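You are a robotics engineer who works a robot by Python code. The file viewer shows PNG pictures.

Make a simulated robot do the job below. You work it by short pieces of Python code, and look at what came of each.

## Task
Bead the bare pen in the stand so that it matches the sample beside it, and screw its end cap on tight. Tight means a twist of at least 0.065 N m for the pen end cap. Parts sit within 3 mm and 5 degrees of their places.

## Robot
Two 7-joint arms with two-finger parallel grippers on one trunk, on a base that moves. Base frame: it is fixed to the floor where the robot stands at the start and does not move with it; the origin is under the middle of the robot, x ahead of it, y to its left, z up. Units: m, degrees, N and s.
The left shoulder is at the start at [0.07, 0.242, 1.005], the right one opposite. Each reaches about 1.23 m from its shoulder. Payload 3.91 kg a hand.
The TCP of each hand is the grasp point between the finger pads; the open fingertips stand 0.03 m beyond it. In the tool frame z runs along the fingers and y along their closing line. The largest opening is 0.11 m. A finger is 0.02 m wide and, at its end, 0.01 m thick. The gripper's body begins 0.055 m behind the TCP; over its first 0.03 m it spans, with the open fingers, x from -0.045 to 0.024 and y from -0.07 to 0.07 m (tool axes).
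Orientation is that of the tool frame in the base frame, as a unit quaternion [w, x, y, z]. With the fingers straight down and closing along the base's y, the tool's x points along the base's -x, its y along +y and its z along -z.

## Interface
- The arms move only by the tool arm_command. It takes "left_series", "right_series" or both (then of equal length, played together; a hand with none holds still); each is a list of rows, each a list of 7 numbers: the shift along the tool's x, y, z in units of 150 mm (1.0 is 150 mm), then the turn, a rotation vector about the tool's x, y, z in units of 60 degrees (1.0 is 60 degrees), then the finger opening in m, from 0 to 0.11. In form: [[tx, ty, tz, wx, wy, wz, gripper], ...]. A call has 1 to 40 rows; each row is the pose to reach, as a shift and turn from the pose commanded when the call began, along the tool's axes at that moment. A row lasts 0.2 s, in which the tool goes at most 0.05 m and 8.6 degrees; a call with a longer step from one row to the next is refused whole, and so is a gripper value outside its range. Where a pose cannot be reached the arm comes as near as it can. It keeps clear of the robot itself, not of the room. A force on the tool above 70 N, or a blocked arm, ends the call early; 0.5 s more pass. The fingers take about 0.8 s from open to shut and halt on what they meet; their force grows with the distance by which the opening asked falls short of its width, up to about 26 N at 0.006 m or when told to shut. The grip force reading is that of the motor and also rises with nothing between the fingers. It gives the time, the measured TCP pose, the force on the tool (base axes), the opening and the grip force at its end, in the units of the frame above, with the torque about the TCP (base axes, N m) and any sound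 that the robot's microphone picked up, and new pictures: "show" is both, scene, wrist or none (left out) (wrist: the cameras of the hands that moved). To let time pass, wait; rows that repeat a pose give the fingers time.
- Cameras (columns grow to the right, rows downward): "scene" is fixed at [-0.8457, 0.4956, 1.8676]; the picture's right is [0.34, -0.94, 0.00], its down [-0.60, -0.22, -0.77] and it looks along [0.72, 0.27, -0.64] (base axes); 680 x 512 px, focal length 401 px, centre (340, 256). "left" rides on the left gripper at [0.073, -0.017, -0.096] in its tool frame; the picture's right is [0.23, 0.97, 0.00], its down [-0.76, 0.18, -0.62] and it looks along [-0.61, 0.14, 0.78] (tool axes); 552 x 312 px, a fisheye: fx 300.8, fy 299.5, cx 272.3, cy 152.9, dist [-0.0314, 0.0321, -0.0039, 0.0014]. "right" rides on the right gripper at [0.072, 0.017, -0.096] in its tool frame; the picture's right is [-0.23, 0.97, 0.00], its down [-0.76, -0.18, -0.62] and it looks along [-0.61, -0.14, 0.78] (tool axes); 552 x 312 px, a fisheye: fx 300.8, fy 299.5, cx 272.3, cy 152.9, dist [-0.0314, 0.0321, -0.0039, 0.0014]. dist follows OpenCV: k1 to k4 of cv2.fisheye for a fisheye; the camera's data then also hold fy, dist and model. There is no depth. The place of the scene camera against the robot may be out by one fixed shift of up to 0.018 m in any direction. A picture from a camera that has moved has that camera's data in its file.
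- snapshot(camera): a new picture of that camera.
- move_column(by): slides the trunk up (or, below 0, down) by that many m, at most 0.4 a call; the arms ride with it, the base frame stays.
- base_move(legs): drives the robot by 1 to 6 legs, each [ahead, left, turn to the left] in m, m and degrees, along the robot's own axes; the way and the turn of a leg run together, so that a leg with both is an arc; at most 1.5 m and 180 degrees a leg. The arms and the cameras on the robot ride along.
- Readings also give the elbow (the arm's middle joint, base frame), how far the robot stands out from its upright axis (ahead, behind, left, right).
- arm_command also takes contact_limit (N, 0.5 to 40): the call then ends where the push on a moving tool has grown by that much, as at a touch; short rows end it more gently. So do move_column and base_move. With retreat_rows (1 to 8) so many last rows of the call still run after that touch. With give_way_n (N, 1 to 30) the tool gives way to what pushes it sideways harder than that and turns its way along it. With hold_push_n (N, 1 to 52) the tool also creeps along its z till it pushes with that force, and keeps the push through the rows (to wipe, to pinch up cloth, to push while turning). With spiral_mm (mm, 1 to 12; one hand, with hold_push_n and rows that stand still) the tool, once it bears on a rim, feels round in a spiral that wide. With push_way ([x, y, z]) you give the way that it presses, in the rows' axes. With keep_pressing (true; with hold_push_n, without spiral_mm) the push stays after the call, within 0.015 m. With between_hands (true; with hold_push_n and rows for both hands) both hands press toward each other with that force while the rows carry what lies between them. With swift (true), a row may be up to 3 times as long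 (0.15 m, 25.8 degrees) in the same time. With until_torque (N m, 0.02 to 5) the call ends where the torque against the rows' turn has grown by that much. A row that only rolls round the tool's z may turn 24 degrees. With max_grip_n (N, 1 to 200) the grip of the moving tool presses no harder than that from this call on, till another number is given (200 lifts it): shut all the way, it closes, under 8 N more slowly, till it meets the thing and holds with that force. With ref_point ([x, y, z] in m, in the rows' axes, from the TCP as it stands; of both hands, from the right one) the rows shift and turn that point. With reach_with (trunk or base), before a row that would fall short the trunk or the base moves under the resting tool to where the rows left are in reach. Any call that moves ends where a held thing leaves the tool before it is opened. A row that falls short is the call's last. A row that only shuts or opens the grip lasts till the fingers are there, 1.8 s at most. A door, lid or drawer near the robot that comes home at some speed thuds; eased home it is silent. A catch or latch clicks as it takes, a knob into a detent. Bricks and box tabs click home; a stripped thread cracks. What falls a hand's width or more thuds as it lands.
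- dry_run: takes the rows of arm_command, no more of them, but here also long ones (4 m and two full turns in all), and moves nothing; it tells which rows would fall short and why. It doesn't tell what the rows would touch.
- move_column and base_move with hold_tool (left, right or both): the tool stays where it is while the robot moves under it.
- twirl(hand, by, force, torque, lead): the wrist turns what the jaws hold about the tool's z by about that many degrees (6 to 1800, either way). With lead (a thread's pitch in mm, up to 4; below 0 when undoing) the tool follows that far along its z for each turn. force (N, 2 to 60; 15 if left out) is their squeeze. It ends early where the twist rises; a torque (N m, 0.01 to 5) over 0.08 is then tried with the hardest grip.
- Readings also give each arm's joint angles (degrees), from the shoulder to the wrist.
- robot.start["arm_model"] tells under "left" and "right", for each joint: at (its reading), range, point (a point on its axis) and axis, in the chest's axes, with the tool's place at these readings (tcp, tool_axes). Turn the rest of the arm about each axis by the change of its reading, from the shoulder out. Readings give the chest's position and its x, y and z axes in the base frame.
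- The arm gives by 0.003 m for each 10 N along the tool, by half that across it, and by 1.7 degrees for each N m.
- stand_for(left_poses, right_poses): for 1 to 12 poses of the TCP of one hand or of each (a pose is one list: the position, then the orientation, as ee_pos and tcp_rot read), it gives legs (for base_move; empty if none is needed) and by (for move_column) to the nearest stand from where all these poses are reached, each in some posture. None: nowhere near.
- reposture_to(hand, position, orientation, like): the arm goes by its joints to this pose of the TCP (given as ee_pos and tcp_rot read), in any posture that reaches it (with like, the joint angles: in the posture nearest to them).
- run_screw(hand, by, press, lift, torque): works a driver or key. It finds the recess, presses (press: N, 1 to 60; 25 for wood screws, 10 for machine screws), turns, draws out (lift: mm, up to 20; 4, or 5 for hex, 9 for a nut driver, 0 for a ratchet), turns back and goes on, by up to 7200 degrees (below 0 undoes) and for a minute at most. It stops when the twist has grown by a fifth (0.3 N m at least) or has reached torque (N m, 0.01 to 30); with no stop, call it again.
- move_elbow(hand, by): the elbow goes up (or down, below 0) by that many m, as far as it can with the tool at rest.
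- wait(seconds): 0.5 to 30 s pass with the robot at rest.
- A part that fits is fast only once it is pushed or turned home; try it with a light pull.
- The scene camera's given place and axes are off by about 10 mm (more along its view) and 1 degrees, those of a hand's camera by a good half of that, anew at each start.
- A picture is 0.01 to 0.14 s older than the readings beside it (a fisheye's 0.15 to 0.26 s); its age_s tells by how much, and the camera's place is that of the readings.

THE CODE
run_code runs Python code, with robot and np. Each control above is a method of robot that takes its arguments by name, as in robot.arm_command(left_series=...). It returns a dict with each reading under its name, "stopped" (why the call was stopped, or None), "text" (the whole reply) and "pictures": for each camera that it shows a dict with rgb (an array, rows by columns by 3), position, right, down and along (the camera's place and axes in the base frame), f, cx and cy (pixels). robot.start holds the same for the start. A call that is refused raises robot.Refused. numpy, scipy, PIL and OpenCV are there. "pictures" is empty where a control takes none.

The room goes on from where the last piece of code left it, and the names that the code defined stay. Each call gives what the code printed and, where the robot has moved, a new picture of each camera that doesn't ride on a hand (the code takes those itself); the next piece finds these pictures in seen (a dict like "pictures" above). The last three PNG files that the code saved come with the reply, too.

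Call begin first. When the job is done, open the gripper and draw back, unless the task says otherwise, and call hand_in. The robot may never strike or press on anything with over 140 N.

Request:
begin()

```text
The code runs in /workdir/runs/start0.
clock: 0.0
left_ee_pos: [0.4936, 0.7131, 1.0883]
left_tcp_rot: [-0.001, 0.0, 1.0, -0.001]
left_ft_force: [0.1, 0.5, -0.4]
left_ft_torque: [-0.02, 0.0, -0.01]
left_finger_gap: 0.1099
left_finger_force: 0.1
left_joint angles: [31.6, 113.2, -18.1, 106.3, 113.2, -98.3, 8.2]
left_elbow: [-0.0083, 0.7444, 1.194]
right_ee_pos: [0.6375, 0.0726, 1.0966]
right_tcp_rot: [-0.001, 0.001, 1.0, -0.001]
right_ft_force: [1.0, 0.2, 0.3]
right_ft_torque: [0.0, 0.0, 0.01]
right_finger_gap: 0.1101
right_finger_force: 0.0
right_joint angles: [95.4, 18.1, -64.0, 103.9, -77.7, 115.2, -90.4]
right_elbow: [0.5882, -0.3801, 1.0718]
trunk travel left (down, up): [-0.45, 0.49]
robot x, y, heading: [-0.0004, -0.0015, 0.2]
stands out: [0.704, 0.27, 0.833, 0.459]
chest position: [0.007, 0.0045, 1.0048]
chest axes: [[1.0, 0.0, -0.007], [0.0, 1.0, -0.0044], [0.007, 0.0044, 1.0]]
at 0 s; pictures: scene
```

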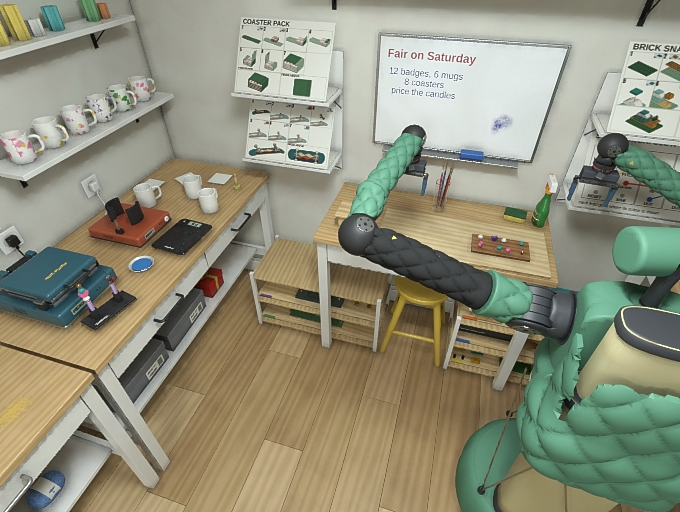

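```python
import numpy as np, cv2
from PIL import Image
print({k:(v if k not in('pictures',) else list(v.keys())) for k,v in robot.start.items()})
s=robot.snapshot(camera='scene')
print(type(s), s.keys())
def pic(s,c):
    return s['pictures'][c] if 'pictures' in s else s
p=pic(s,'scene')
print({k:v for k,v in p.items() if k!='rgb'})
Image.fromarray(p['rgb']).resize((1360,1024),Image.LANCZOS).save('scene.png')
for c in ['left','right']:
    p=pic(robot.snapshot(camera=c),c)
    print({k:v for k,v in p.items() if k!='rgb'})
    Image.fromarray(p['rgb']).resize((1104,624),Image.LANCZOS).save(c+'.png')
```

```text
{'stopped': None, 'text': 'clock: 0.0\nleft_ee_pos: [0.4936, 0.7131, 1.0883]\nleft_tcp_rot: [-0.001, 0.0, 1.0, -0.001]\nleft_ft_force: [0.1, 0.5, -0.4]\nleft_ft_torque: [-0.02, 0.0, -0.01]\nleft_finger_gap: 0.1099\nleft_finger_force: 0.1\nleft_joint angles: [31.6, 113.2, -18.1, 106.3, 113.2, -98.3, 8.2]\nleft_elbow: [-0.0083, 0.7444, 1.194]\nright_ee_pos: [0.6375, 0.0726, 1.0966]\nright_tcp_rot: [-0.001, 0.001, 1.0, -0.001]\nright_ft_force: [1.0, 0.2, 0.3]\nright_ft_torque: [0.0, 0.0, 0.01]\nright_finger_gap: 0.1101\nright_finger_force: 0.0\nright_joint angles: [95.4, 18.1, -64.0, 103.9, -77.7, 115.2, -90.4]\nright_elbow: [0.5882, -0.3801, 1.0718]\ntrunk travel left (down, up): [-0.45, 0.49]\nrobot x, y, heading: [-0.0004, -0.0015, 0.2]\nstands out: [0.704, 0.27, 0.833, 0.459]\nchest position: [0.007, 0.0045, 1.0048]\nchest axes: [[1.0, 0.0, -0.007], [0.0, 1.0, -0.0044], [0.007, 0.0044, 1.0]]', 'clock': 0.0, 'left_ee_pos': [0.4936, 0.7131, 1.0883], 'left_tcp_rot': [-0.001, 0.0, 1.0, -0.001], 'left_ft_force': [0.1, 0.5, -0.4], 'left_ft_torque': [-0.02, 0.0, -0.01], 'left_finger_gap': 0.1099, 'left_finger_force': 0.1, 'left_joint angles': [31.6, 113.2, -18.1, 106.3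, 113.2, -98.3, 8.2], 'left_elbow': [-0.0083, 0.7444, 1.194], 'right_ee_pos': [0.6375, 0.0726, 1.0966], 'right_tcp_rot': [-0.001, 0.001, 1.0, -0.001], 'right_ft_force': [1.0, 0.2, 0.3], 'right_ft_torque': [0.0, 0.0, 0.01], 'right_finger_gap': 0.1101, 'right_finger_force': 0.0, 'right_joint angles': [95.4, 18.1, -64.0, 103.9, -77.7, 115.2, -90.4], 'right_elbow': [0.5882, -0.3801, 1.0718], 'trunk travel left (down, up)': [-0.45, 0.49], 'robot x, y, heading': [-0.0004, -0.0015, 0.2], 'stands out': [0.704, 0.27, 0.833, 0.459], 'chest position': [0.007, 0.0045, 1.0048], 'chest axes': [[1.0, 0.0, -0.007], [0.0, 1.0, -0.0044], [0.007, 0.0044, 1.0]], 'pictures': ['scene', 'right', 'left'], 'arm_model': {'left': {'at': [31.58, 113.16, -18.08, 106.32, 113.2, -98.33, 8.21], 'range': [[-66.0, 170.0], [-23.0, 147.0], [-147.0, 147.0], [2.0, 144.0], [-164.0, 164.0], [-115.0, 115.0], [-172.0, 172.0]], 'point': [[0.0629, 0.1514, 0.0018], [0.0629, 0.2381, 0.0022], [0.0291, 0.387, 0.057], [-0.0142, 0.739, 0.1946], [0.1445, 0.7502, 0.2343], [0.4763, 0.702, 0.2875], [0.477, 0.7025, 0.2325]], 'axis': [[0.0, -1.0, -0.0044], [0.8482, -0.0023, 0.5296], [0.2083, -0.9179, -0.3376], [0.1997, 0.3779, -0.9041], [-0.9774, 0.142, -0.1565], [-0.1423, -0.9898, -0.0094], [-0.013, -0.0076, 0.9999]], 'slides': [False, False, False, False, False, False, False], 'tcp': [0.4788, 0.7035, 0.0975], 'tool_axes': [[-0.9999, -0.0004, -0.013], [-0.0005, 1.0, 0.0076], [0.013, 0.0076, -0.9999]]}, 'right': {'at': [95.41, 18.11, -63.96, 103.86, -77.73, 115.18, -90.36], 'range': [[-66.0, 170.0], [-23.0, 147.0], [-147.0, 147.0], [2.0, 144.0], [-164.0, 164.0], [-115.0, 115.0], [-172.0, 172.0]], 'point': [[0.0629, -0.1603, 0.0005], [0.0629, -0.2469, 0.0001], [0.2163, -0.2974, 0.0155], [0.583, -0.3836, 0.0688], [0.6191, -0.2432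, 0.1455], [0.6191, 0.0628, 0.2923], [0.6198, 0.0633, 0.2373]], 'axis': [[0.0, -1.0, -0.0044], [0.1013, 0.0044, -0.9948], [0.9456, -0.3112, 0.0949], [-0.2268, -0.4212, 0.8782], [0.0, 0.9017, 0.4325], [-0.9999, 0.0063, -0.0132], [0.0132, 0.0076, -0.9999]], 'slides': [False, False, False, False, False, False, False], 'tcp': [0.6216, 0.0643, 0.1023], 'tool_axes': [[-0.9999, 0.0, -0.0132], [-0.0001, 1.0, 0.0076], [0.0132, 0.0076, -0.9999]]}}}
<class 'dict'> dict_keys(['stopped', 'text', 'taken', 'pictures'])
{'position': array([-0.8457,  0.4956,  1.8676]), 'right': array([ 0.3442, -0.9389,  0.    ]), 'down': array([-0.5993, -0.2197, -0.7698]), 'along': array([ 0.7228,  0.265 , -0.6383]), 'f': 400.6, 'cx': 340.0, 'cy': 256.0, 'age_s': 0.065}
{'position': array([0.4219, 0.6959, 1.1844]), 'right': array([-2.277e-01,  9.738e-01, -7.000e-04]), 'down': array([0.7621, 0.1787, 0.6223]), 'along': array([ 0.6061,  0.1411, -0.7828]), 'f': 300.8, 'cx': 272.3, 'cy': 152.9, 'fy': 299.5, 'dist': array([-0.0314,  0.0321, -0.0039,  0.0014]), 'model': 'fisheye', 'age_s': 0.234}
{'position': array([0.5645, 0.0906, 1.1919]), 'right': array([ 0.2267,  0.9739, -0.0028]), 'down': array([ 0.7631, -0.1758,  0.6219]), 'along': array([ 0.6052, -0.1431, -0.7831]), 'f': 300.8, 'cx': 272.3, 'cy': 152.9, 'fy': 299.5, 'dist': array([-0.0314,  0.0321, -0.0039,  0.0014]), 'model': 'fisheye', 'age_s': 0.193}
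at 0 s; pictures: scene.png, left.png, right.png
```

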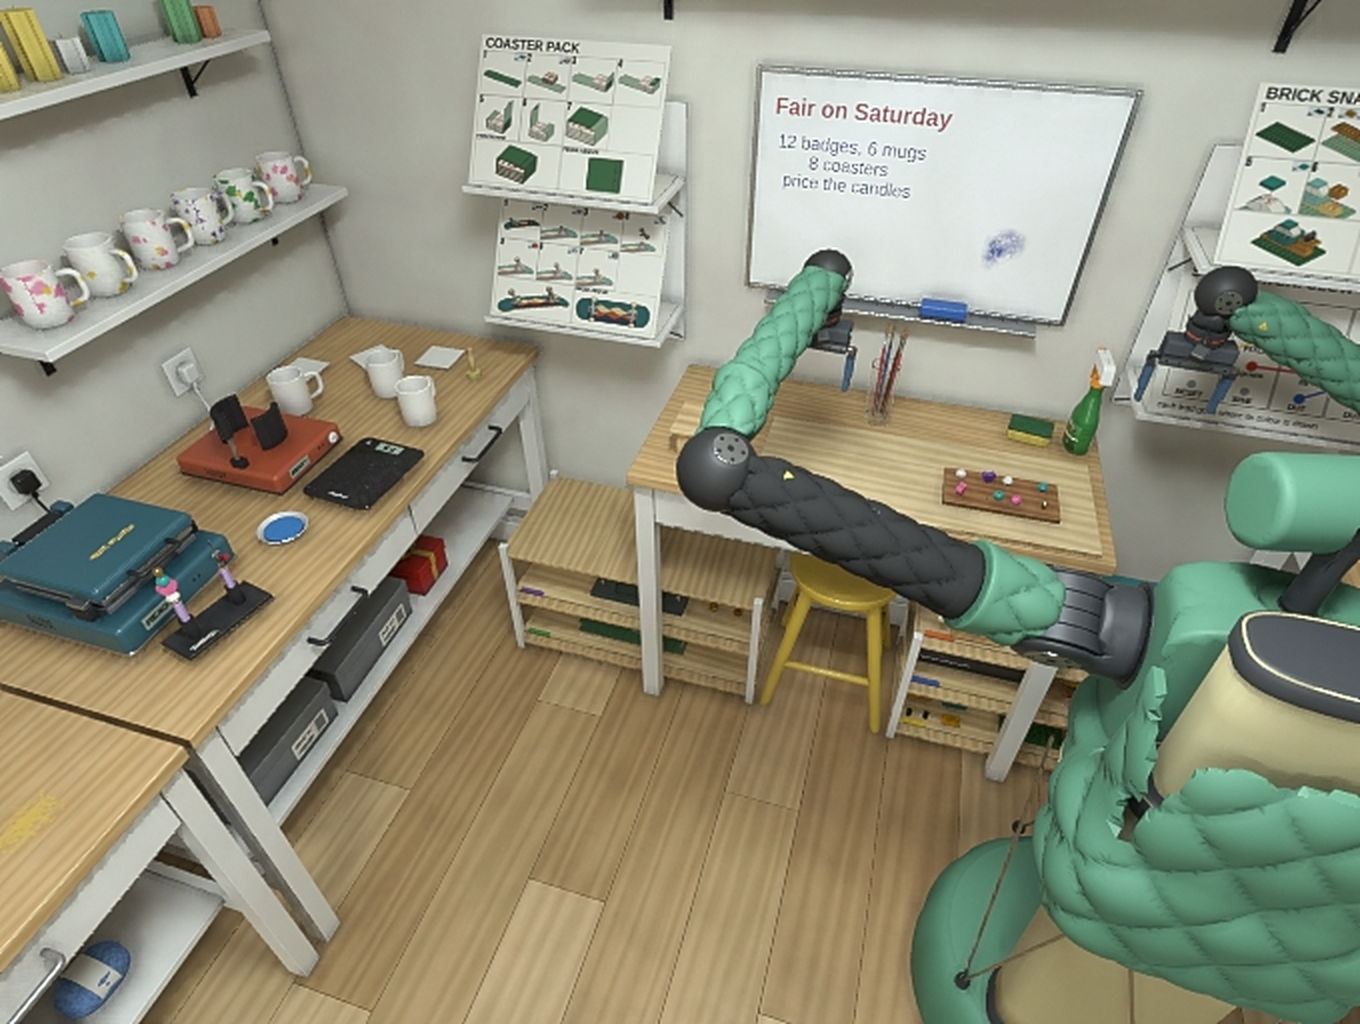

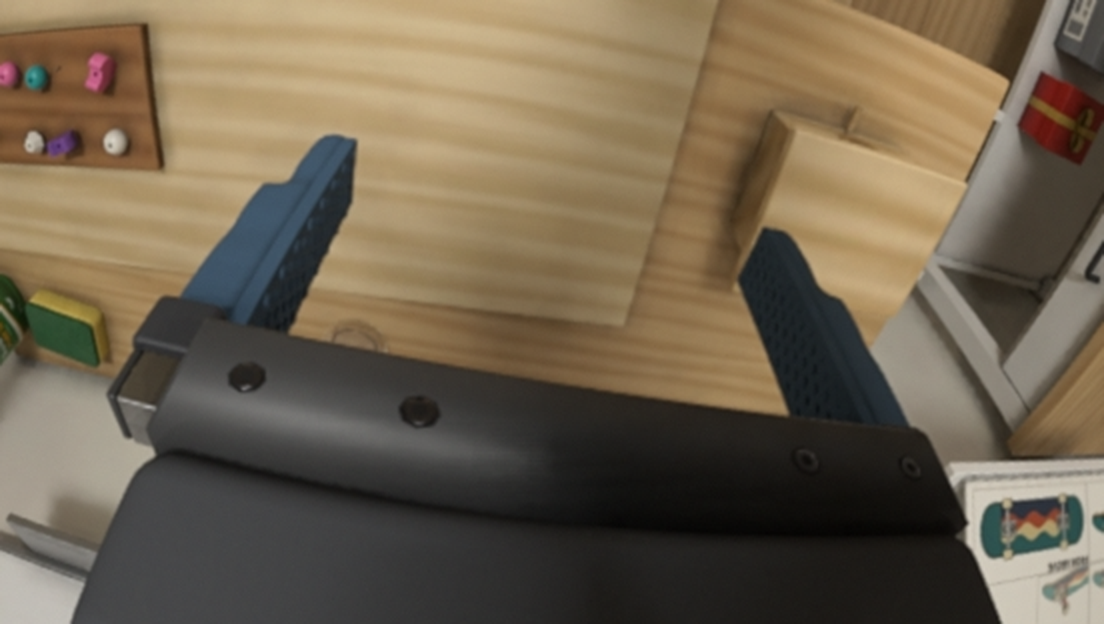

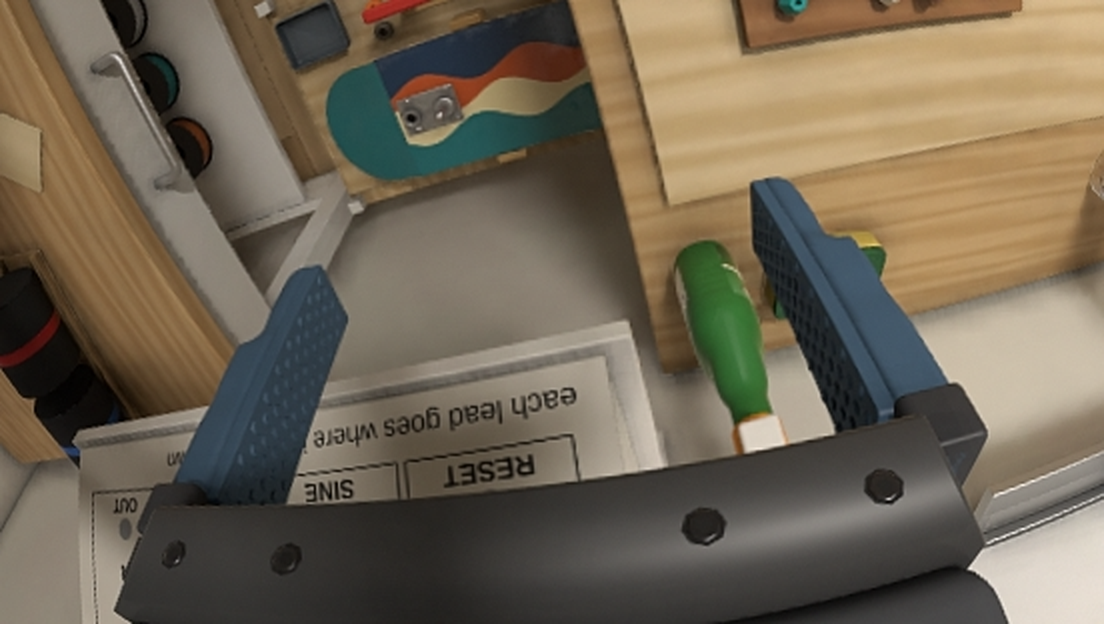

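```python
sc=pic(robot.snapshot(camera='scene'),'scene')
def crop(p,x0,y0,x1,y1,k,name):
    im=Image.fromarray(p['rgb']).crop((x0,y0,x1,y1)).resize((int((x1-x0)*k),int((y1-y0)*k)),Image.BICUBIC); im.save(name)
crop(sc,60,260,160,340,10,'a.png')
crop(sc,460,220,540,275,12,'b.png')
def ray(p,u,v):
    x=(u-p['cx'])/p['f']; y=(v-p['cy'])/p.get('fy',p['f'])
    if p.get('model')=='fisheye':
        td=np.hypot(x,y); k=p['dist']; t=td
        for i in range(20):
            f=t*(1+k[0]*t**2+k[1]*t**4+k[2]*t**6+k[3]*t**8)-td
            df=1+3*k[0]*t**2+5*k[1]*t**4+7*k[2]*t**6+9*k[3]*t**8
            t-=f/df
        s=np.sin(t)/max(td,1e-12)
        d=np.array([x*s,y*s,np.cos(t)])
    else:
        d=np.array([x,y,1.]); d/=np.linalg.norm(d)
    R=np.array([p['right'],p['down'],p['along']]).T
    d=R@d
    return np.array(p['position']),d/np.linalg.norm(d)
def onz(p,u,v,z):
    o,d=ray(p,u,v); return o+d*(z-o[2])/d[2]
def proj(p,X):
    R=np.array([p['right'],p['down'],p['along']]).T
    c=np.linalg.solve(R,np.array(X)-p['position'])
    if p.get('model')=='fisheye':
        r=np.hypot(c[0],c[1]); t=np.arctan2(r,c[2]); k=p['dist']
        td=t*(1+k[0]*t**2+k[1]*t**4+k[2]*t**6+k[3]*t**8)
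        return np.array([p['cx']+p['f']*td*c[0]/r,p['cy']+p['fy']*td*c[1]/r])
    return np.array([p['cx']+p['f']*c[0]/c[2],p['cy']+p['f']*c[1]/c[2]])
def tri(obs):
    A=np.zeros((3,3));b=np.zeros(3)
    for p,u,v in obs:
        o,d=ray(p,u,v); M=np.eye(3)-np.outer(d,d); A+=M;b+=M@o
    X=np.linalg.solve(A,b)
    return X,[np.round(proj(p,X)-[u,v],1) for p,u,v in obs]
L0=robot.start['pictures']['left']; R0=robot.start['pictures']['right']
print(tri([(sc,473,234),(L0,81,84),(R0,510,5)]))
print(tri([(sc,530,241.5),(R0,373,25)]))
for nm,uv in dict(deskL=(314,238),deskR=(557,283),deskBL=(346,183),deskBR=(548,208)).items(): print(nm,onz(sc,*uv,0.75))
for nm,uv in dict(benchfar=(269,174),benchnear=(100,368),stand1=(95,328),stand2=(136,298), b2=(93,374), b2n=(0,478)).items(): print(nm,onz(sc,*uv,0.75),onz(sc,*uv,0.9))
print('floor',onz(sc,326,347,0),onz(sc,498,389,0),onz(sc,165,467,0),onz(sc,152,487,0))
```

```text
(array([0.65901108, 0.43442755, 0.81699977]), [array([-0.7,  3.7]), array([-4.2,  9.1]), array([ 3.8, -1.1])])
(array([0.67494454, 0.19874725, 0.83943789]), [array([1.7, 1.5]), array([6.7, 2.6])])
deskL [0.50085435 1.11725502 0.75      ]
deskR [0.56122144 0.07718168 0.75      ]
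deskBL [1.0329606  1.14856562 0.75      ]
deskBR [1.14635664 0.09410355 0.75      ]
benchfar [0.97804058 1.60308435 0.75      ] [0.73326509 1.45444203 0.9       ]
benchnear [-0.38867167  1.49869463  0.75      ] [-0.45001227  1.36406311  0.9       ]
stand1 [-0.2635127   1.64639991  0.75      ] [-0.34165165  1.49194394  0.9       ]
stand2 [-0.09231742  1.6148786   0.75      ] [-0.19343355  1.46465331  0.9       ]
b2 [-0.41413006  1.50226966  0.75      ] [-0.47205373  1.36715831  0.9       ]
b2n [-0.74226774  1.48224446  0.75      ] [-0.75615002  1.34982081  0.9       ]
floor [ 4.74062270e-01  1.06496398e+00 -2.22044605e-16] [0.5323939  0.12317513 0.        ] [-0.38624267  1.49659654  0.        ] [-4.73470550e-01  1.49469997e+00 -2.22044605e-16]
at 0 s; pictures: a.png, b.png
```

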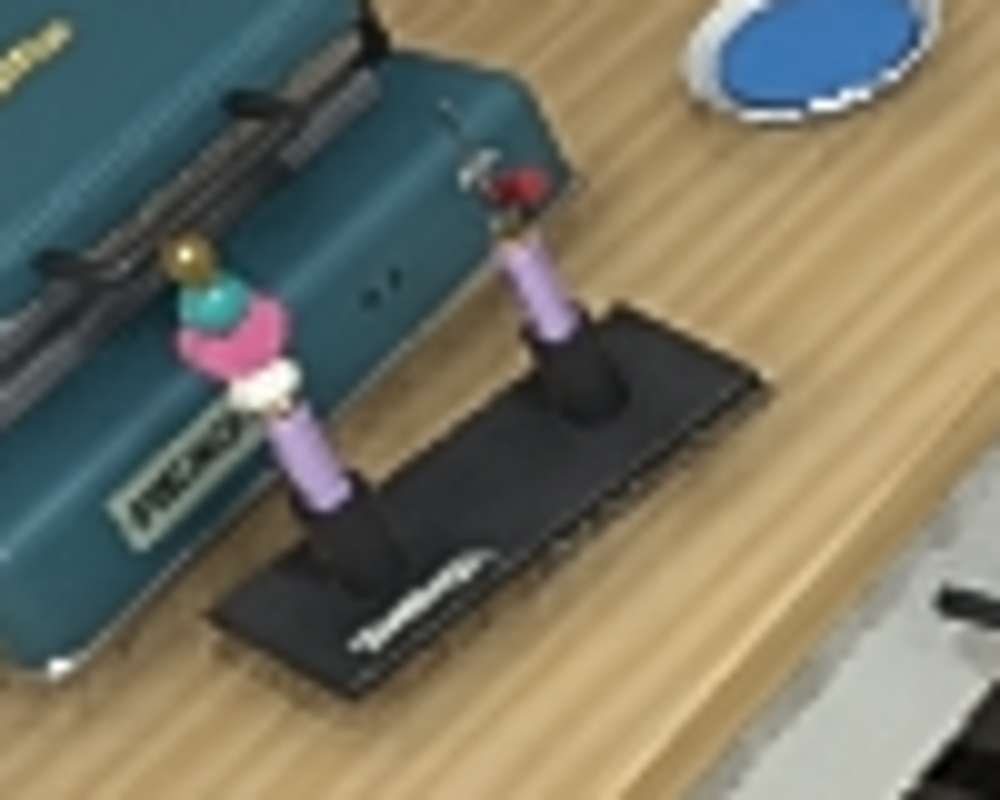

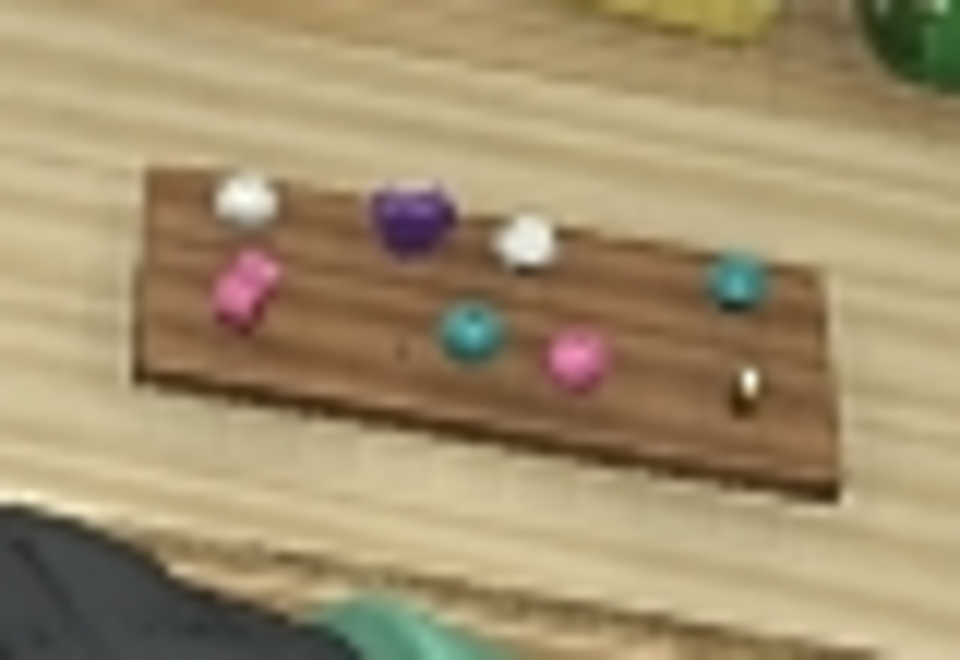

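```python
import time
from scipy.spatial.transform import Rotation as Rot
ST=dict(robot.start)
def upd(r):
    for k,v in r.items():
        if k not in('pictures',): ST[k]=v
    return r
def q2R(q): return Rot.from_quat([q[1],q[2],q[3],q[0]]).as_matrix()
def R2q(R):
    q=Rot.from_matrix(R).as_quat(); return [q[3],q[0],q[1],q[2]]
def pose(h): return np.array(ST[h+'_ee_pos']),q2R(ST[h+'_tcp_rot'])
GR={'left':0.11,'right':0.11}
def Rz(a): return Rot.from_euler('z',a,degrees=True).as_matrix()
def Ry(a): return Rot.from_euler('y',a,degrees=True).as_matrix()
def Rx(a): return Rot.from_euler('x',a,degrees=True).as_matrix()
RD=np.diag([-1.,1,-1])
def down(yaw=0,tilt=0):
    # tilt>0: fingers point forward (away from camera side)
    return Rz(yaw)@Ry(-tilt)@RD
def rows_to(h,P,R=None,g=None,step=0.04,astep=7,hold=0,frm=None):
    p0,R0=frm if frm is not None else pose(h)
    if R is None: R=R0
    if g is None: g=GR[h]
    d=R0.T@(np.array(P)-p0); w=Rot.from_matrix(R0.T@R).as_rotvec(degrees=True)
    n=int(max(1,np.ceil(np.linalg.norm(d)/step),np.ceil(np.linalg.norm(w)/astep)))
    rows=[list(map(float,np.r_[d*i/n/0.15,w*i/n/60,g])) for i in range(1,n+1)]
    return rows+[rows[-1]]*hold
def brief(h):
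    p,R=pose(h)
    return f"{h} p={np.round(p,4)} z={np.round(R[:,2],3)} yaw={np.degrees(np.arctan2(-R[0,1],R[1,1])):.1f} F={ST[h+'_ft_force']} T={ST[h+'_ft_torque']} gap={ST[h+'_finger_gap']} gf={ST[h+'_finger_force']} q={ST[h+'_joint angles']} t={ST['clock']} stop={ST.get('stopped')}"
def go(h,P,R=None,g=None,step=0.04,astep=7,hold=0,quiet=False,**kw):
    rows=rows_to(h,P,R,g,step,astep,hold)
    if g is not None: GR[h]=g
    assert len(rows)<=40,len(rows)
    r=upd(robot.arm_command(**{h+'_series':rows},**kw))
    if not quiet: print(brief(h))
    for l in r['text'].split('\n'):
        if any(k in l.lower() for k in ['sound','short','heard','click','thud']): print('  !!',l)
    return r
def snap(c,name=None,k=2,flip=True):
    p=pic(robot.snapshot(camera=c),c)
    if c!='scene':
        p['tcp']=pose(c)
    if name:
        im=Image.fromarray(p['rgb']); im=im.resize((im.width*k,im.height*k),Image.BICUBIC); im.save(name)
    return p
print(robot.dry_run(right_series=rows_to('right',[0.66,0.25,0.98],down(0)))['text'])
r=go('right',[0.68,0.27,1.0],down(0))
print(r['text'])
p1=snap('right','a.png')
```

```text
every row is in reach
right p=[0.678  0.2711 1.0015] z=[-0.004 -0.002 -1.   ] yaw=-0.1 F=[-0.4, -0.3, -0.9] T=[0.0, -0.04, -0.02] gap=0.1101 gf=0.1 q=[102.3, 2.1, -83.7, 86.5, -78.3, 97.1, -94.1] t=2.5 stop=None
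clock: 2.5
left_ee_pos: [0.4933, 0.7131, 1.0882]
left_tcp_rot: [-0.001, 0.0, 1.0, -0.001]
left_ft_force: [0.5, 0.3, -0.3]
left_ft_torque: [0.03, 0.03, 0.0]
left_finger_gap: 0.1099
left_finger_force: 0.1
left_joint angles: [31.6, 113.2, -18.2, 106.6, 113.2, -98.3, 8.4]
left_elbow: [-0.0058, 0.7431, 1.199]
right_ee_pos: [0.678, 0.2711, 1.0015]
right_tcp_rot: [-0.002, 0.001, 1.0, -0.001]
right_ft_force: [-0.4, -0.3, -0.9]
right_ft_torque: [0.0, -0.04, -0.02]
right_finger_gap: 0.1101
right_finger_force: 0.1
right_joint angles: [102.3, 2.1, -83.7, 86.5, -78.3, 97.1, -94.1]
right_elbow: [0.5991, -0.2255, 1.127]
right joints allow a turn about the tool's z of: [290.0, -70.0]
trunk travel left (down, up): [-0.45, 0.49]
robot x, y, heading: [-0.0004, -0.0015, 0.2]
stands out: [0.726, 0.27, 0.835, 0.312]
chest position: [0.0076, 0.0062, 1.0057]
chest axes: [[1.0, 0.0001, -0.0071], [-0.0001, 1.0, -0.0058], [0.0071, 0.0058, 1.0]]
at 2 s; pictures: scene, a.png
```

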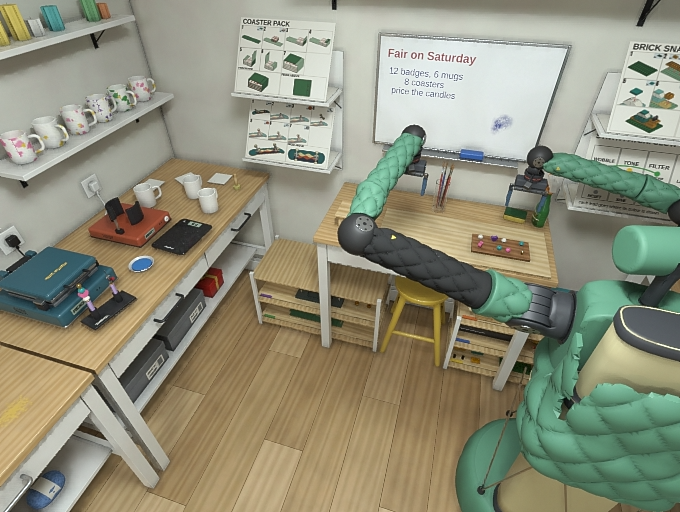

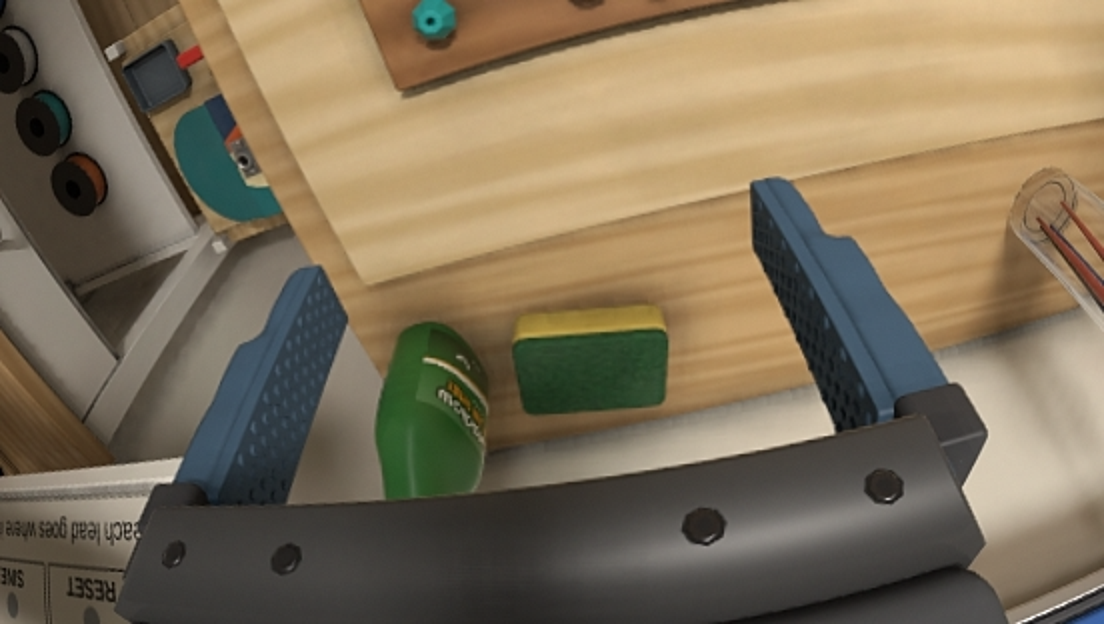

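```python
go('right',[0.57,0.30,0.95],down(0))
p2=snap('right','a.png')
go('right',[0.57,0.38,0.92],down(0))
p3=snap('right','b.png')
go('right',[0.57,0.24,0.92],down(0))
p4=snap('right','c.png')
```

```text
right p=[0.5711 0.2996 0.9504] z=[ 0.012  0.    -1.   ] yaw=-0.0 F=[0.3, 0.7, -0.1] T=[0.01, 0.01, 0.01] gap=0.1101 gf=0.0 q=[100.5, -0.1, -84.9, 98.0, -79.9, 93.3, -81.2] t=3.8 stop=None
right p=[0.5685 0.3791 0.9206] z=[-0.002  0.002 -1.   ] yaw=-0.0 F=[-0.2, 0.7, -0.5] T=[-0.02, -0.01, 0.03] gap=0.1101 gf=0.0 q=[98.9, -8.3, -86.5, 89.1, -81.5, 91.8, -82.2] t=5.0 stop=None
right p=[0.5693 0.2407 0.9189] z=[-0.002  0.008 -1.   ] yaw=0.2 F=[-0.7, 0.5, -0.1] T=[0.0, 0.02, -0.03] gap=0.1101 gf=0.1 q=[98.5, 6.2, -86.4, 104.9, -81.0, 91.6, -80.9] t=6.3 stop=None
at 6 s; pictures: scene, a.png, b.png, c.png
```

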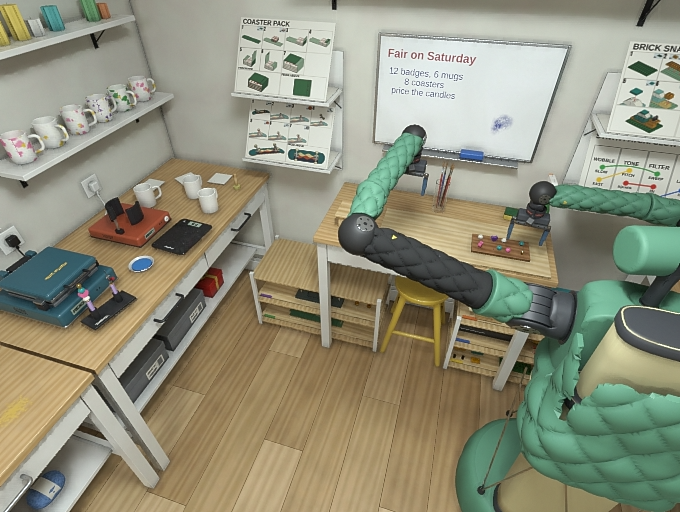

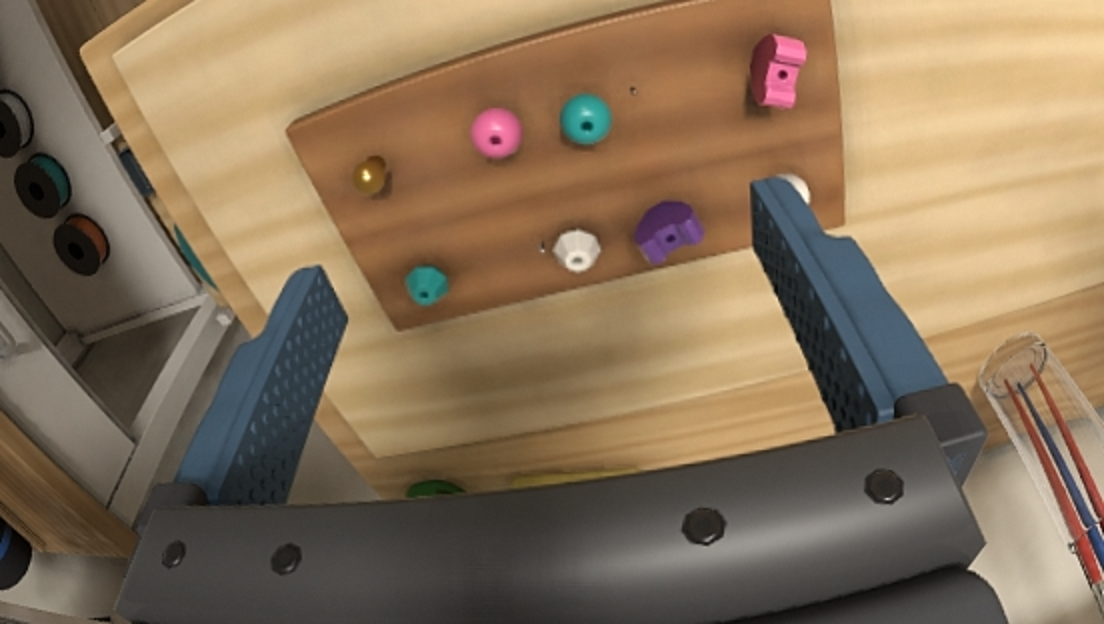

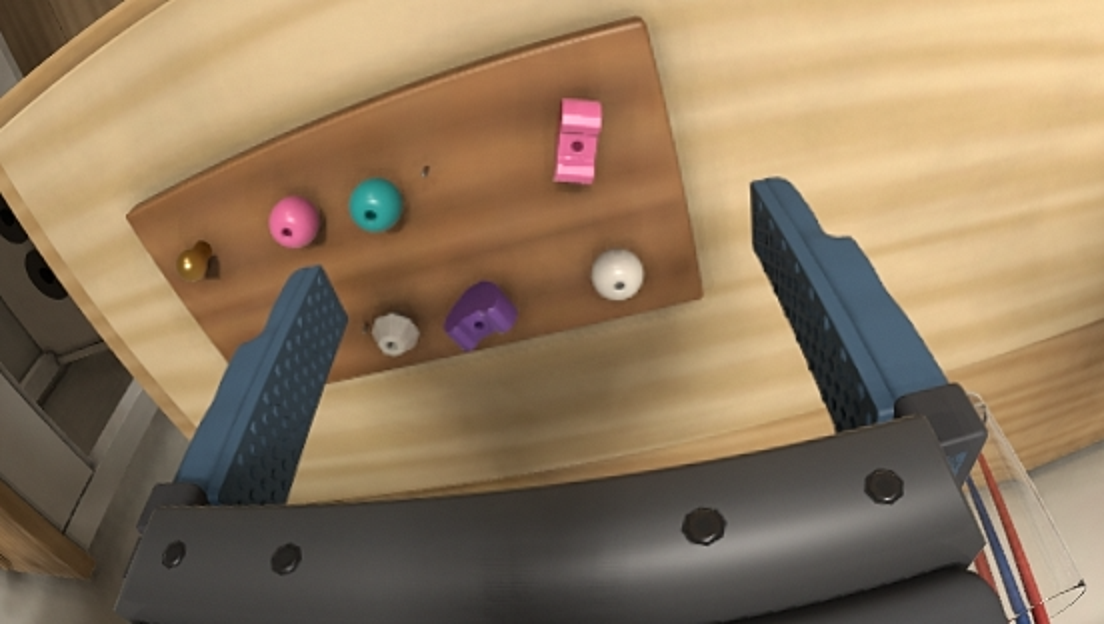

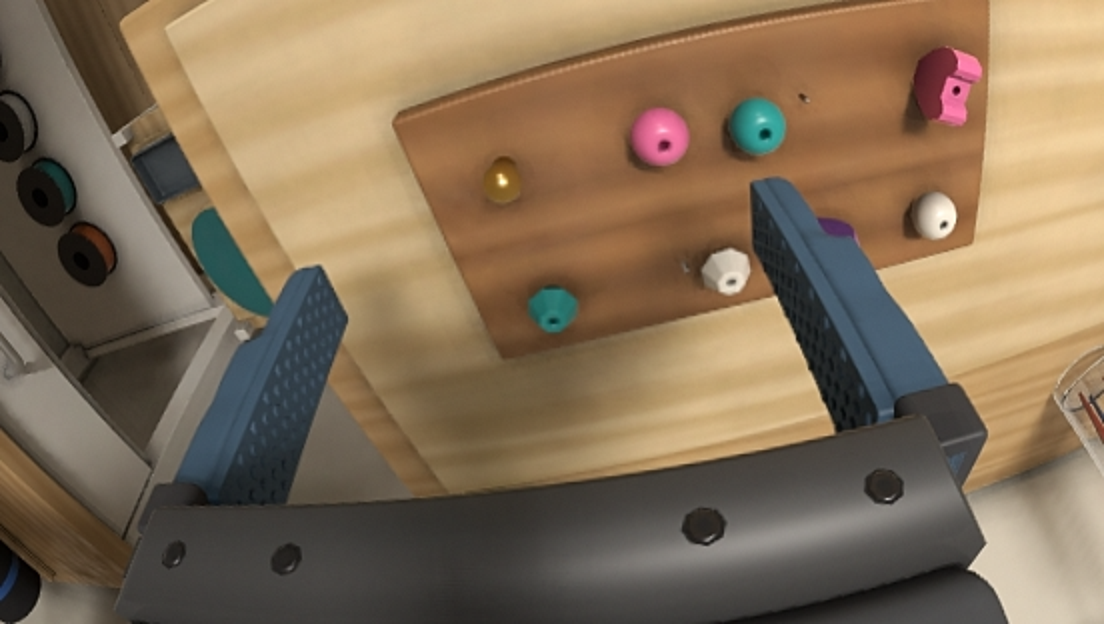

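```python
def T(*obs,k=2):
    X,e=tri([(p,(u+0.5)/k-0.5,(v+0.5)/k-0.5) for p,u,v in obs]); return np.round(X,4),[list(x) for x in e]
print('cap',T((p2,368,178),(p3,192,265),(p4,502,183)))
print('pinkround',T((p2,496,133),(p3,294,222),(p4,660,137)))
print('tealround',T((p2,586,120),(p3,376,205),(p4,757,127)))
print('tealround hole',T((p2,587,126),(p3,371,215),(p4,765,133)))
print('heart hole',T((p2,783,74),(p3,577,146),(p4,957,90)))
print('whiteround',T((p3,617,275),(p4,934,216)))
print('whitebicone hole',T((p2,577,260),(p3,390,344),(p4,731,282)))
print('tealbicone hole',T((p2,424,292),(p4,552,321)))
print('corner',T((p2,288,130),(p3,128,215),(p4,394,122)))
print('corner2',T((p2,845,223),(p3,702,296),(p4,973,242)))
print('mat corner',T((p2,113,55),(p4,165,32)))
print('desk corner',T((p2,80,50),(p4,121,22)))
```

```text
cap (array([0.584 , 0.2217, 0.8295]), [[np.float64(-0.8), np.float64(0.3)], [np.float64(0.5), np.float64(0.8)], [np.float64(0.3), np.float64(-1.3)]])
pinkround (array([0.5796, 0.2776, 0.8271]), [[np.float64(-0.5), np.float64(0.2)], [np.float64(0.5), np.float64(0.9)], [np.float64(0.1), np.float64(-1.3)]])
tealround (array([0.5822, 0.3124, 0.8266]), [[np.float64(-0.7), np.float64(-0.1)], [np.float64(0.6), np.float64(1.0)], [np.float64(0.2), np.float64(-1.0)]])
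tealround hole (array([0.5815, 0.3126, 0.8347]), [[np.float64(-0.4), np.float64(-0.1)], [np.float64(0.4), np.float64(0.7)], [np.float64(0.1), np.float64(-0.6)]])
heart hole (array([0.572 , 0.3884, 0.8385]), [[np.float64(-0.1), np.float64(-0.0)], [np.float64(0.2), np.float64(0.8)], [np.float64(-0.1), np.float64(-0.7)]])
whiteround (array([0.6331, 0.3923, 0.8269]), [[np.float64(0.1), np.float64(0.5)], [np.float64(-0.1), np.float64(-0.5)]])
whitebicone hole (array([0.6401, 0.2967, 0.8357]), [[np.float64(-0.5), np.float64(0.4)], [np.float64(0.4), np.float64(0.8)], [np.float64(0.2), np.float64(-1.2)]])
tealbicone hole (array([0.6455, 0.2255, 0.8318]), [[np.float64(-0.3), np.float64(1.7)], [np.float64(0.3), np.float64(-1.9)]])
corner (array([0.557 , 0.188 , 0.8145]), [[np.float64(-1.3), np.float64(0.1)], [np.float64(0.8), np.float64(0.9)], [np.float64(0.6), np.float64(-1.3)]])
corner2 (array([0.6589, 0.4264, 0.8171]), [[np.float64(-0.0), np.float64(0.3)], [np.float64(0.0), np.float64(0.2)], [np.float64(-0.0), np.float64(-0.4)]])
mat corner (array([0.4913, 0.086 , 0.7768]), [[np.float64(0.3), np.float64(0.8)], [np.float64(-0.4), np.float64(-0.9)]])
desk corner (array([0.4774, 0.0629, 0.7743]), [[np.float64(-0.1), np.float64(-0.2)], [np.float64(0.1), np.float64(0.2)]])
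at 6 s; pictures: none, as the robot has not moved
```

```python
go('right',[0.55,0.15,1.1],down(0))
go('right',[0.48,-0.15,1.12],down(0))
rows=rows_to('left',[0.48,0.3,1.12],down(0))
print(robot.dry_run(left_series=rows)['text'])
r=go('left',[0.48,0.3,1.12],down(0))
print(r['text'])
for nm,uv in dict(benchfar=(269,174),benchnear=(100,368),sample=(98,316),bare=(118,300), b2=(93,374), b2n=(0,478)).items(): print(nm,onz(sc,*uv,0.78),onz(sc,*uv,0.8))
```

```text
right p=[0.5512 0.1512 1.1018] z=[ 0.    -0.006 -1.   ] yaw=0.1 F=[0.2, 0.3, -0.3] T=[0.05, 0.05, -0.03] gap=0.1101 gf=0.0 q=[111.7, 14.9, -79.3, 107.2, -65.2, 98.6, -84.0] t=8.6 stop=None
right p=[ 0.4786 -0.1515  1.1177] z=[-0.002 -0.006 -1.   ] yaw=0.1 F=[1.1, -0.6, -0.1] T=[0.02, 0.04, 0.04] gap=0.1101 gf=0.0 q=[111.3, 48.7, -71.7, 129.5, -56.5, 106.1, -92.2] t=11.3 stop=None
every row is in reach
left p=[0.4803 0.2993 1.1202] z=[-0.002 -0.002 -1.   ] yaw=0.0 F=[0.7, -0.6, 1.4] T=[-0.01, 0.01, -0.01] gap=0.1099 gf=0.1 q=[-0.4, 131.9, 25.8, 129.8, 136.7, -79.3, 45.4] t=14.6 stop=None
clock: 14.6
left_ee_pos: [0.4803, 0.2993, 1.1202]
left_tcp_rot: [-0.001, 0.0, 1.0, -0.001]
left_ft_force: [0.7, -0.6, 1.4]
left_ft_torque: [-0.01, 0.01, -0.01]
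left_finger_gap: 0.1099
left_finger_force: 0.1
left_joint angles: [-0.4, 131.9, 25.8, 129.8, 136.7, -79.3, 45.4]
left_elbow: [0.1082, 0.634, 1.3792]
right_ee_pos: [0.4795, -0.1515, 1.1172]
right_tcp_rot: [-0.003, -0.001, 1.0, 0.0]
right_ft_force: [-1.0, -0.6, -0.3]
right_ft_torque: [0.0, -0.01, 0.01]
right_finger_gap: 0.1101
right_finger_force: 0.2
right_joint angles: [111.2, 48.6, -71.6, 129.4, -56.3, 105.8, -92.1]
right_elbow: [0.4252, -0.6252, 1.1528]
left joints allow a turn about the tool's z of: [230.0, -140.0]
trunk travel left (down, up): [-0.45, 0.49]
robot x, y, heading: [-0.0004, -0.0015, 0.2]
stands out: [0.546, 0.27, 0.733, 0.713]
chest position: [0.0066, 0.0005, 1.0043]
chest axes: [[1.0, -0.0001, -0.0062], [0.0001, 1.0, -0.0004], [0.0062, 0.0004, 1.0]]
benchfar [0.92908548 1.57335588 0.78      ] [0.89644875 1.55353691 0.8       ]
benchnear [-0.40093979  1.47176833  0.78      ] [-0.40911853  1.45381746  0.8       ]
sample [-0.23217555  1.64912739  0.78      ] [-0.24345772  1.62791504  0.8       ]
bare [-0.14421027  1.64086679  0.78      ] [-0.15711004  1.61980635  0.8       ]
b2 [-0.42571479  1.47524739  0.78      ] [-0.43343795  1.45723255  0.8       ]
b2n [-0.7450442   1.45575973  0.78      ] [-0.74689517  1.43810324  0.8       ]
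at 15 s; pictures: scene
```

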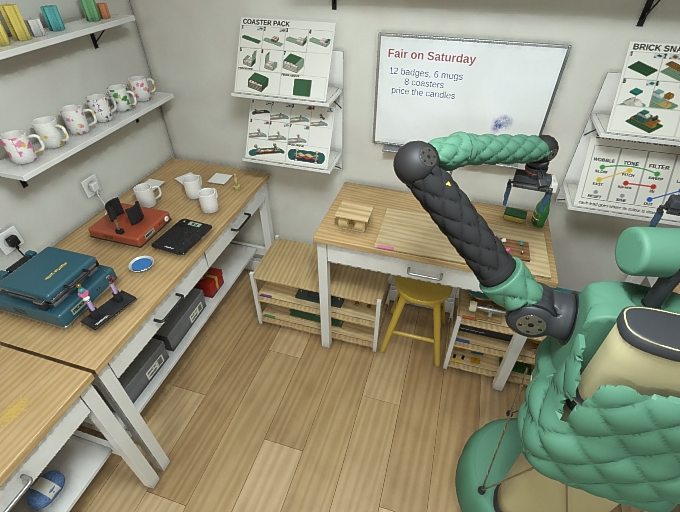

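```python
r=upd(robot.move_column(by=0.3,hold_tool='both'))
print(r['text'])
r=upd(robot.move_elbow(hand='left',by=-0.35))
print(r['text'])
```

```text
clock: 19.6
left_ee_pos: [0.4802, 0.2988, 1.1201]
left_tcp_rot: [-0.002, 0.0, 1.0, -0.001]
left_ft_force: [-0.3, -0.5, -0.7]
left_ft_torque: [0.0, 0.0, -0.01]
left_finger_gap: 0.1099
left_finger_force: 0.1
left_joint angles: [-25.2, 134.9, 13.7, 142.7, 103.7, -48.1, 63.2]
left_elbow: [0.2685, 0.6193, 1.6403]
right_ee_pos: [0.4798, -0.1518, 1.1168]
right_tcp_rot: [-0.003, -0.001, 1.0, 0.0]
right_ft_force: [1.0, -0.1, 0.4]
right_ft_torque: [-0.01, -0.02, 0.02]
right_finger_gap: 0.1101
right_finger_force: 0.0
right_joint angles: [89.4, 52.8, -88.2, 142.0, -89.3, 91.0, -90.9]
right_elbow: [0.4263, -0.6504, 1.302]
trunk travel left (down, up): [-0.75, 0.19]
robot x, y, heading: [-0.0004, -0.0015, 0.2]
stands out: [0.545, 0.27, 0.715, 0.73]
chest position: [0.0094, -0.0004, 1.304]
chest axes: [[1.0, 0.0, -0.0072], [0.0, 1.0, -0.0003], [0.0072, 0.0003, 1.0]]
clock: 22.3
left_ee_pos: [0.4801, 0.2997, 1.1205]
left_tcp_rot: [-0.001, 0.0, 1.0, -0.001]
left_ft_force: [-0.3, 0.2, 0.0]
left_ft_torque: [-0.04, 0.01, 0.0]
left_finger_gap: 0.1099
left_finger_force: 0.1
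left_joint angles: [-65.0, 107.8, 64.6, 142.7, 93.1, -83.0, 68.7]
left_elbow: [0.2566, 0.7458, 1.3691]
left hand out of reach, approached as far as the arm can: row 1
right_ee_pos: [0.4781, -0.1495, 1.1182]
right_tcp_rot: [-0.003, -0.001, 1.0, 0.0]
right_ft_force: [-0.5, 0.0, -1.1]
right_ft_torque: [0.04, 0.0, 0.02]
right_finger_gap: 0.1101
right_finger_force: 0.1
right_joint angles: [89.6, 52.8, -88.1, 142.0, -89.0, 91.1, -90.9]
right_elbow: [0.4274, -0.6539, 1.3014]
trunk travel left (down, up): [-0.75, 0.19]
robot x, y, heading: [-0.0004, -0.0015, 0.2]
stands out: [0.536, 0.27, 0.832, 0.729]
chest position: [0.0094, 0.0014, 1.3026]
chest axes: [[1.0, 0.0, -0.0072], [0.0, 1.0, -0.0012], [0.0072, 0.0012, 1.0]]
at 22 s; pictures: scene
```

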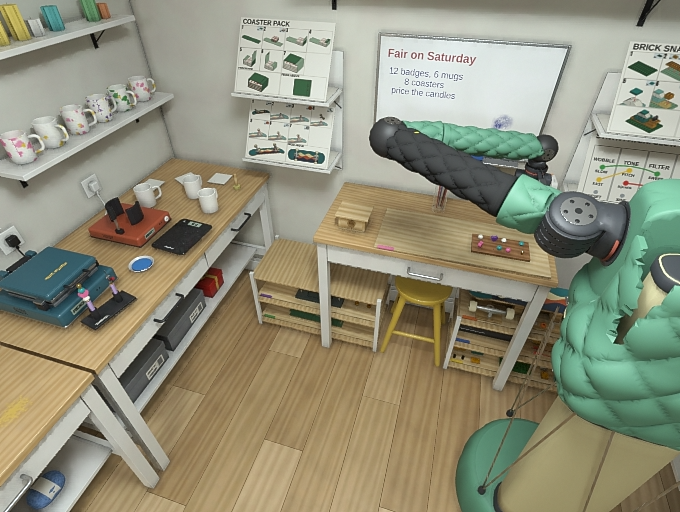

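```python
r=upd(robot.move_elbow(hand='left',by=0.15))
r=upd(robot.move_column(by=-0.15,hold_tool='both'))
print(brief('left')); print(brief('right'))
rows=rows_to('left',[0.35,0.85,1.2],down(90,35))
print(robot.dry_run(left_series=rows)['text'])
```

```text
left p=[0.4809 0.3003 1.119 ] z=[-0.002 -0.002 -1.   ] yaw=0.0 F=[0.2, -0.5, -0.6] T=[-0.04, 0.01, -0.01] gap=0.1099 gf=0.0 q=[-21.8, 117.8, 37.0, 139.0, 116.0, -78.4, 60.4] t=27.2 stop=None
right p=[ 0.4784 -0.1499  1.1185] z=[-0.004 -0.    -1.   ] yaw=0.1 F=[0.6, 0.6, 0.5] T=[-0.02, 0.02, 0.01] gap=0.1101 gf=0.1 q=[101.2, 51.7, -78.9, 138.5, -70.5, 97.6, -91.3] t=27.2 stop=None
every row is in reach
at 27 s; pictures: scene
```

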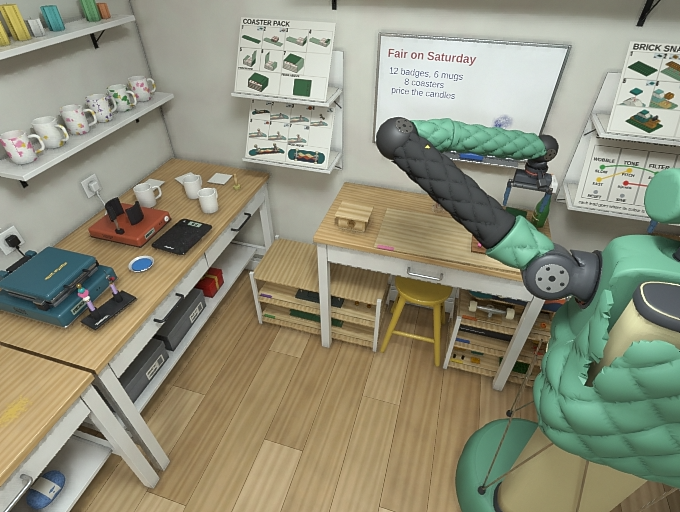

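```python
go('left',[0.35,0.85,1.2],down(90,35))
def snapf(c,name,k=2):
    p=snap(c); im=Image.fromarray(p['rgb'][::-1,::-1]); im.resize((im.width*k,im.height*k),Image.BICUBIC).save(name); return p
pa=snapf('left','a.png')
rows=rows_to('left',[0.15,0.95,1.2],down(150,35))
t=robot.dry_run(left_series=rows)['text']; print(t)
if t.startswith('every'):
    go('left',[0.15,0.95,1.2],down(150,35))
    pb=snapf('left','b.png')
```

```text
left p=[0.3488 0.8486 1.2028] z=[ 0.002  0.574 -0.819] yaw=90.0 F=[0.0, 0.2, 0.3] T=[-0.05, -0.04, 0.01] gap=0.1099 gf=0.1 q=[40.2, 134.4, -46.4, 117.8, 84.4, -76.2, 91.6] t=31.5 stop=None
every row is in reach
left p=[0.1494 0.9497 1.1991] z=[-0.496  0.287 -0.819] yaw=150.1 F=[0.2, 0.1, 0.6] T=[0.01, -0.02, -0.03] gap=0.1099 gf=0.1 q=[40.2, 139.4, -60.6, 103.8, 93.7, -93.8, 122.8] t=33.8 stop=None
at 34 s; pictures: scene, a.png, b.png
```

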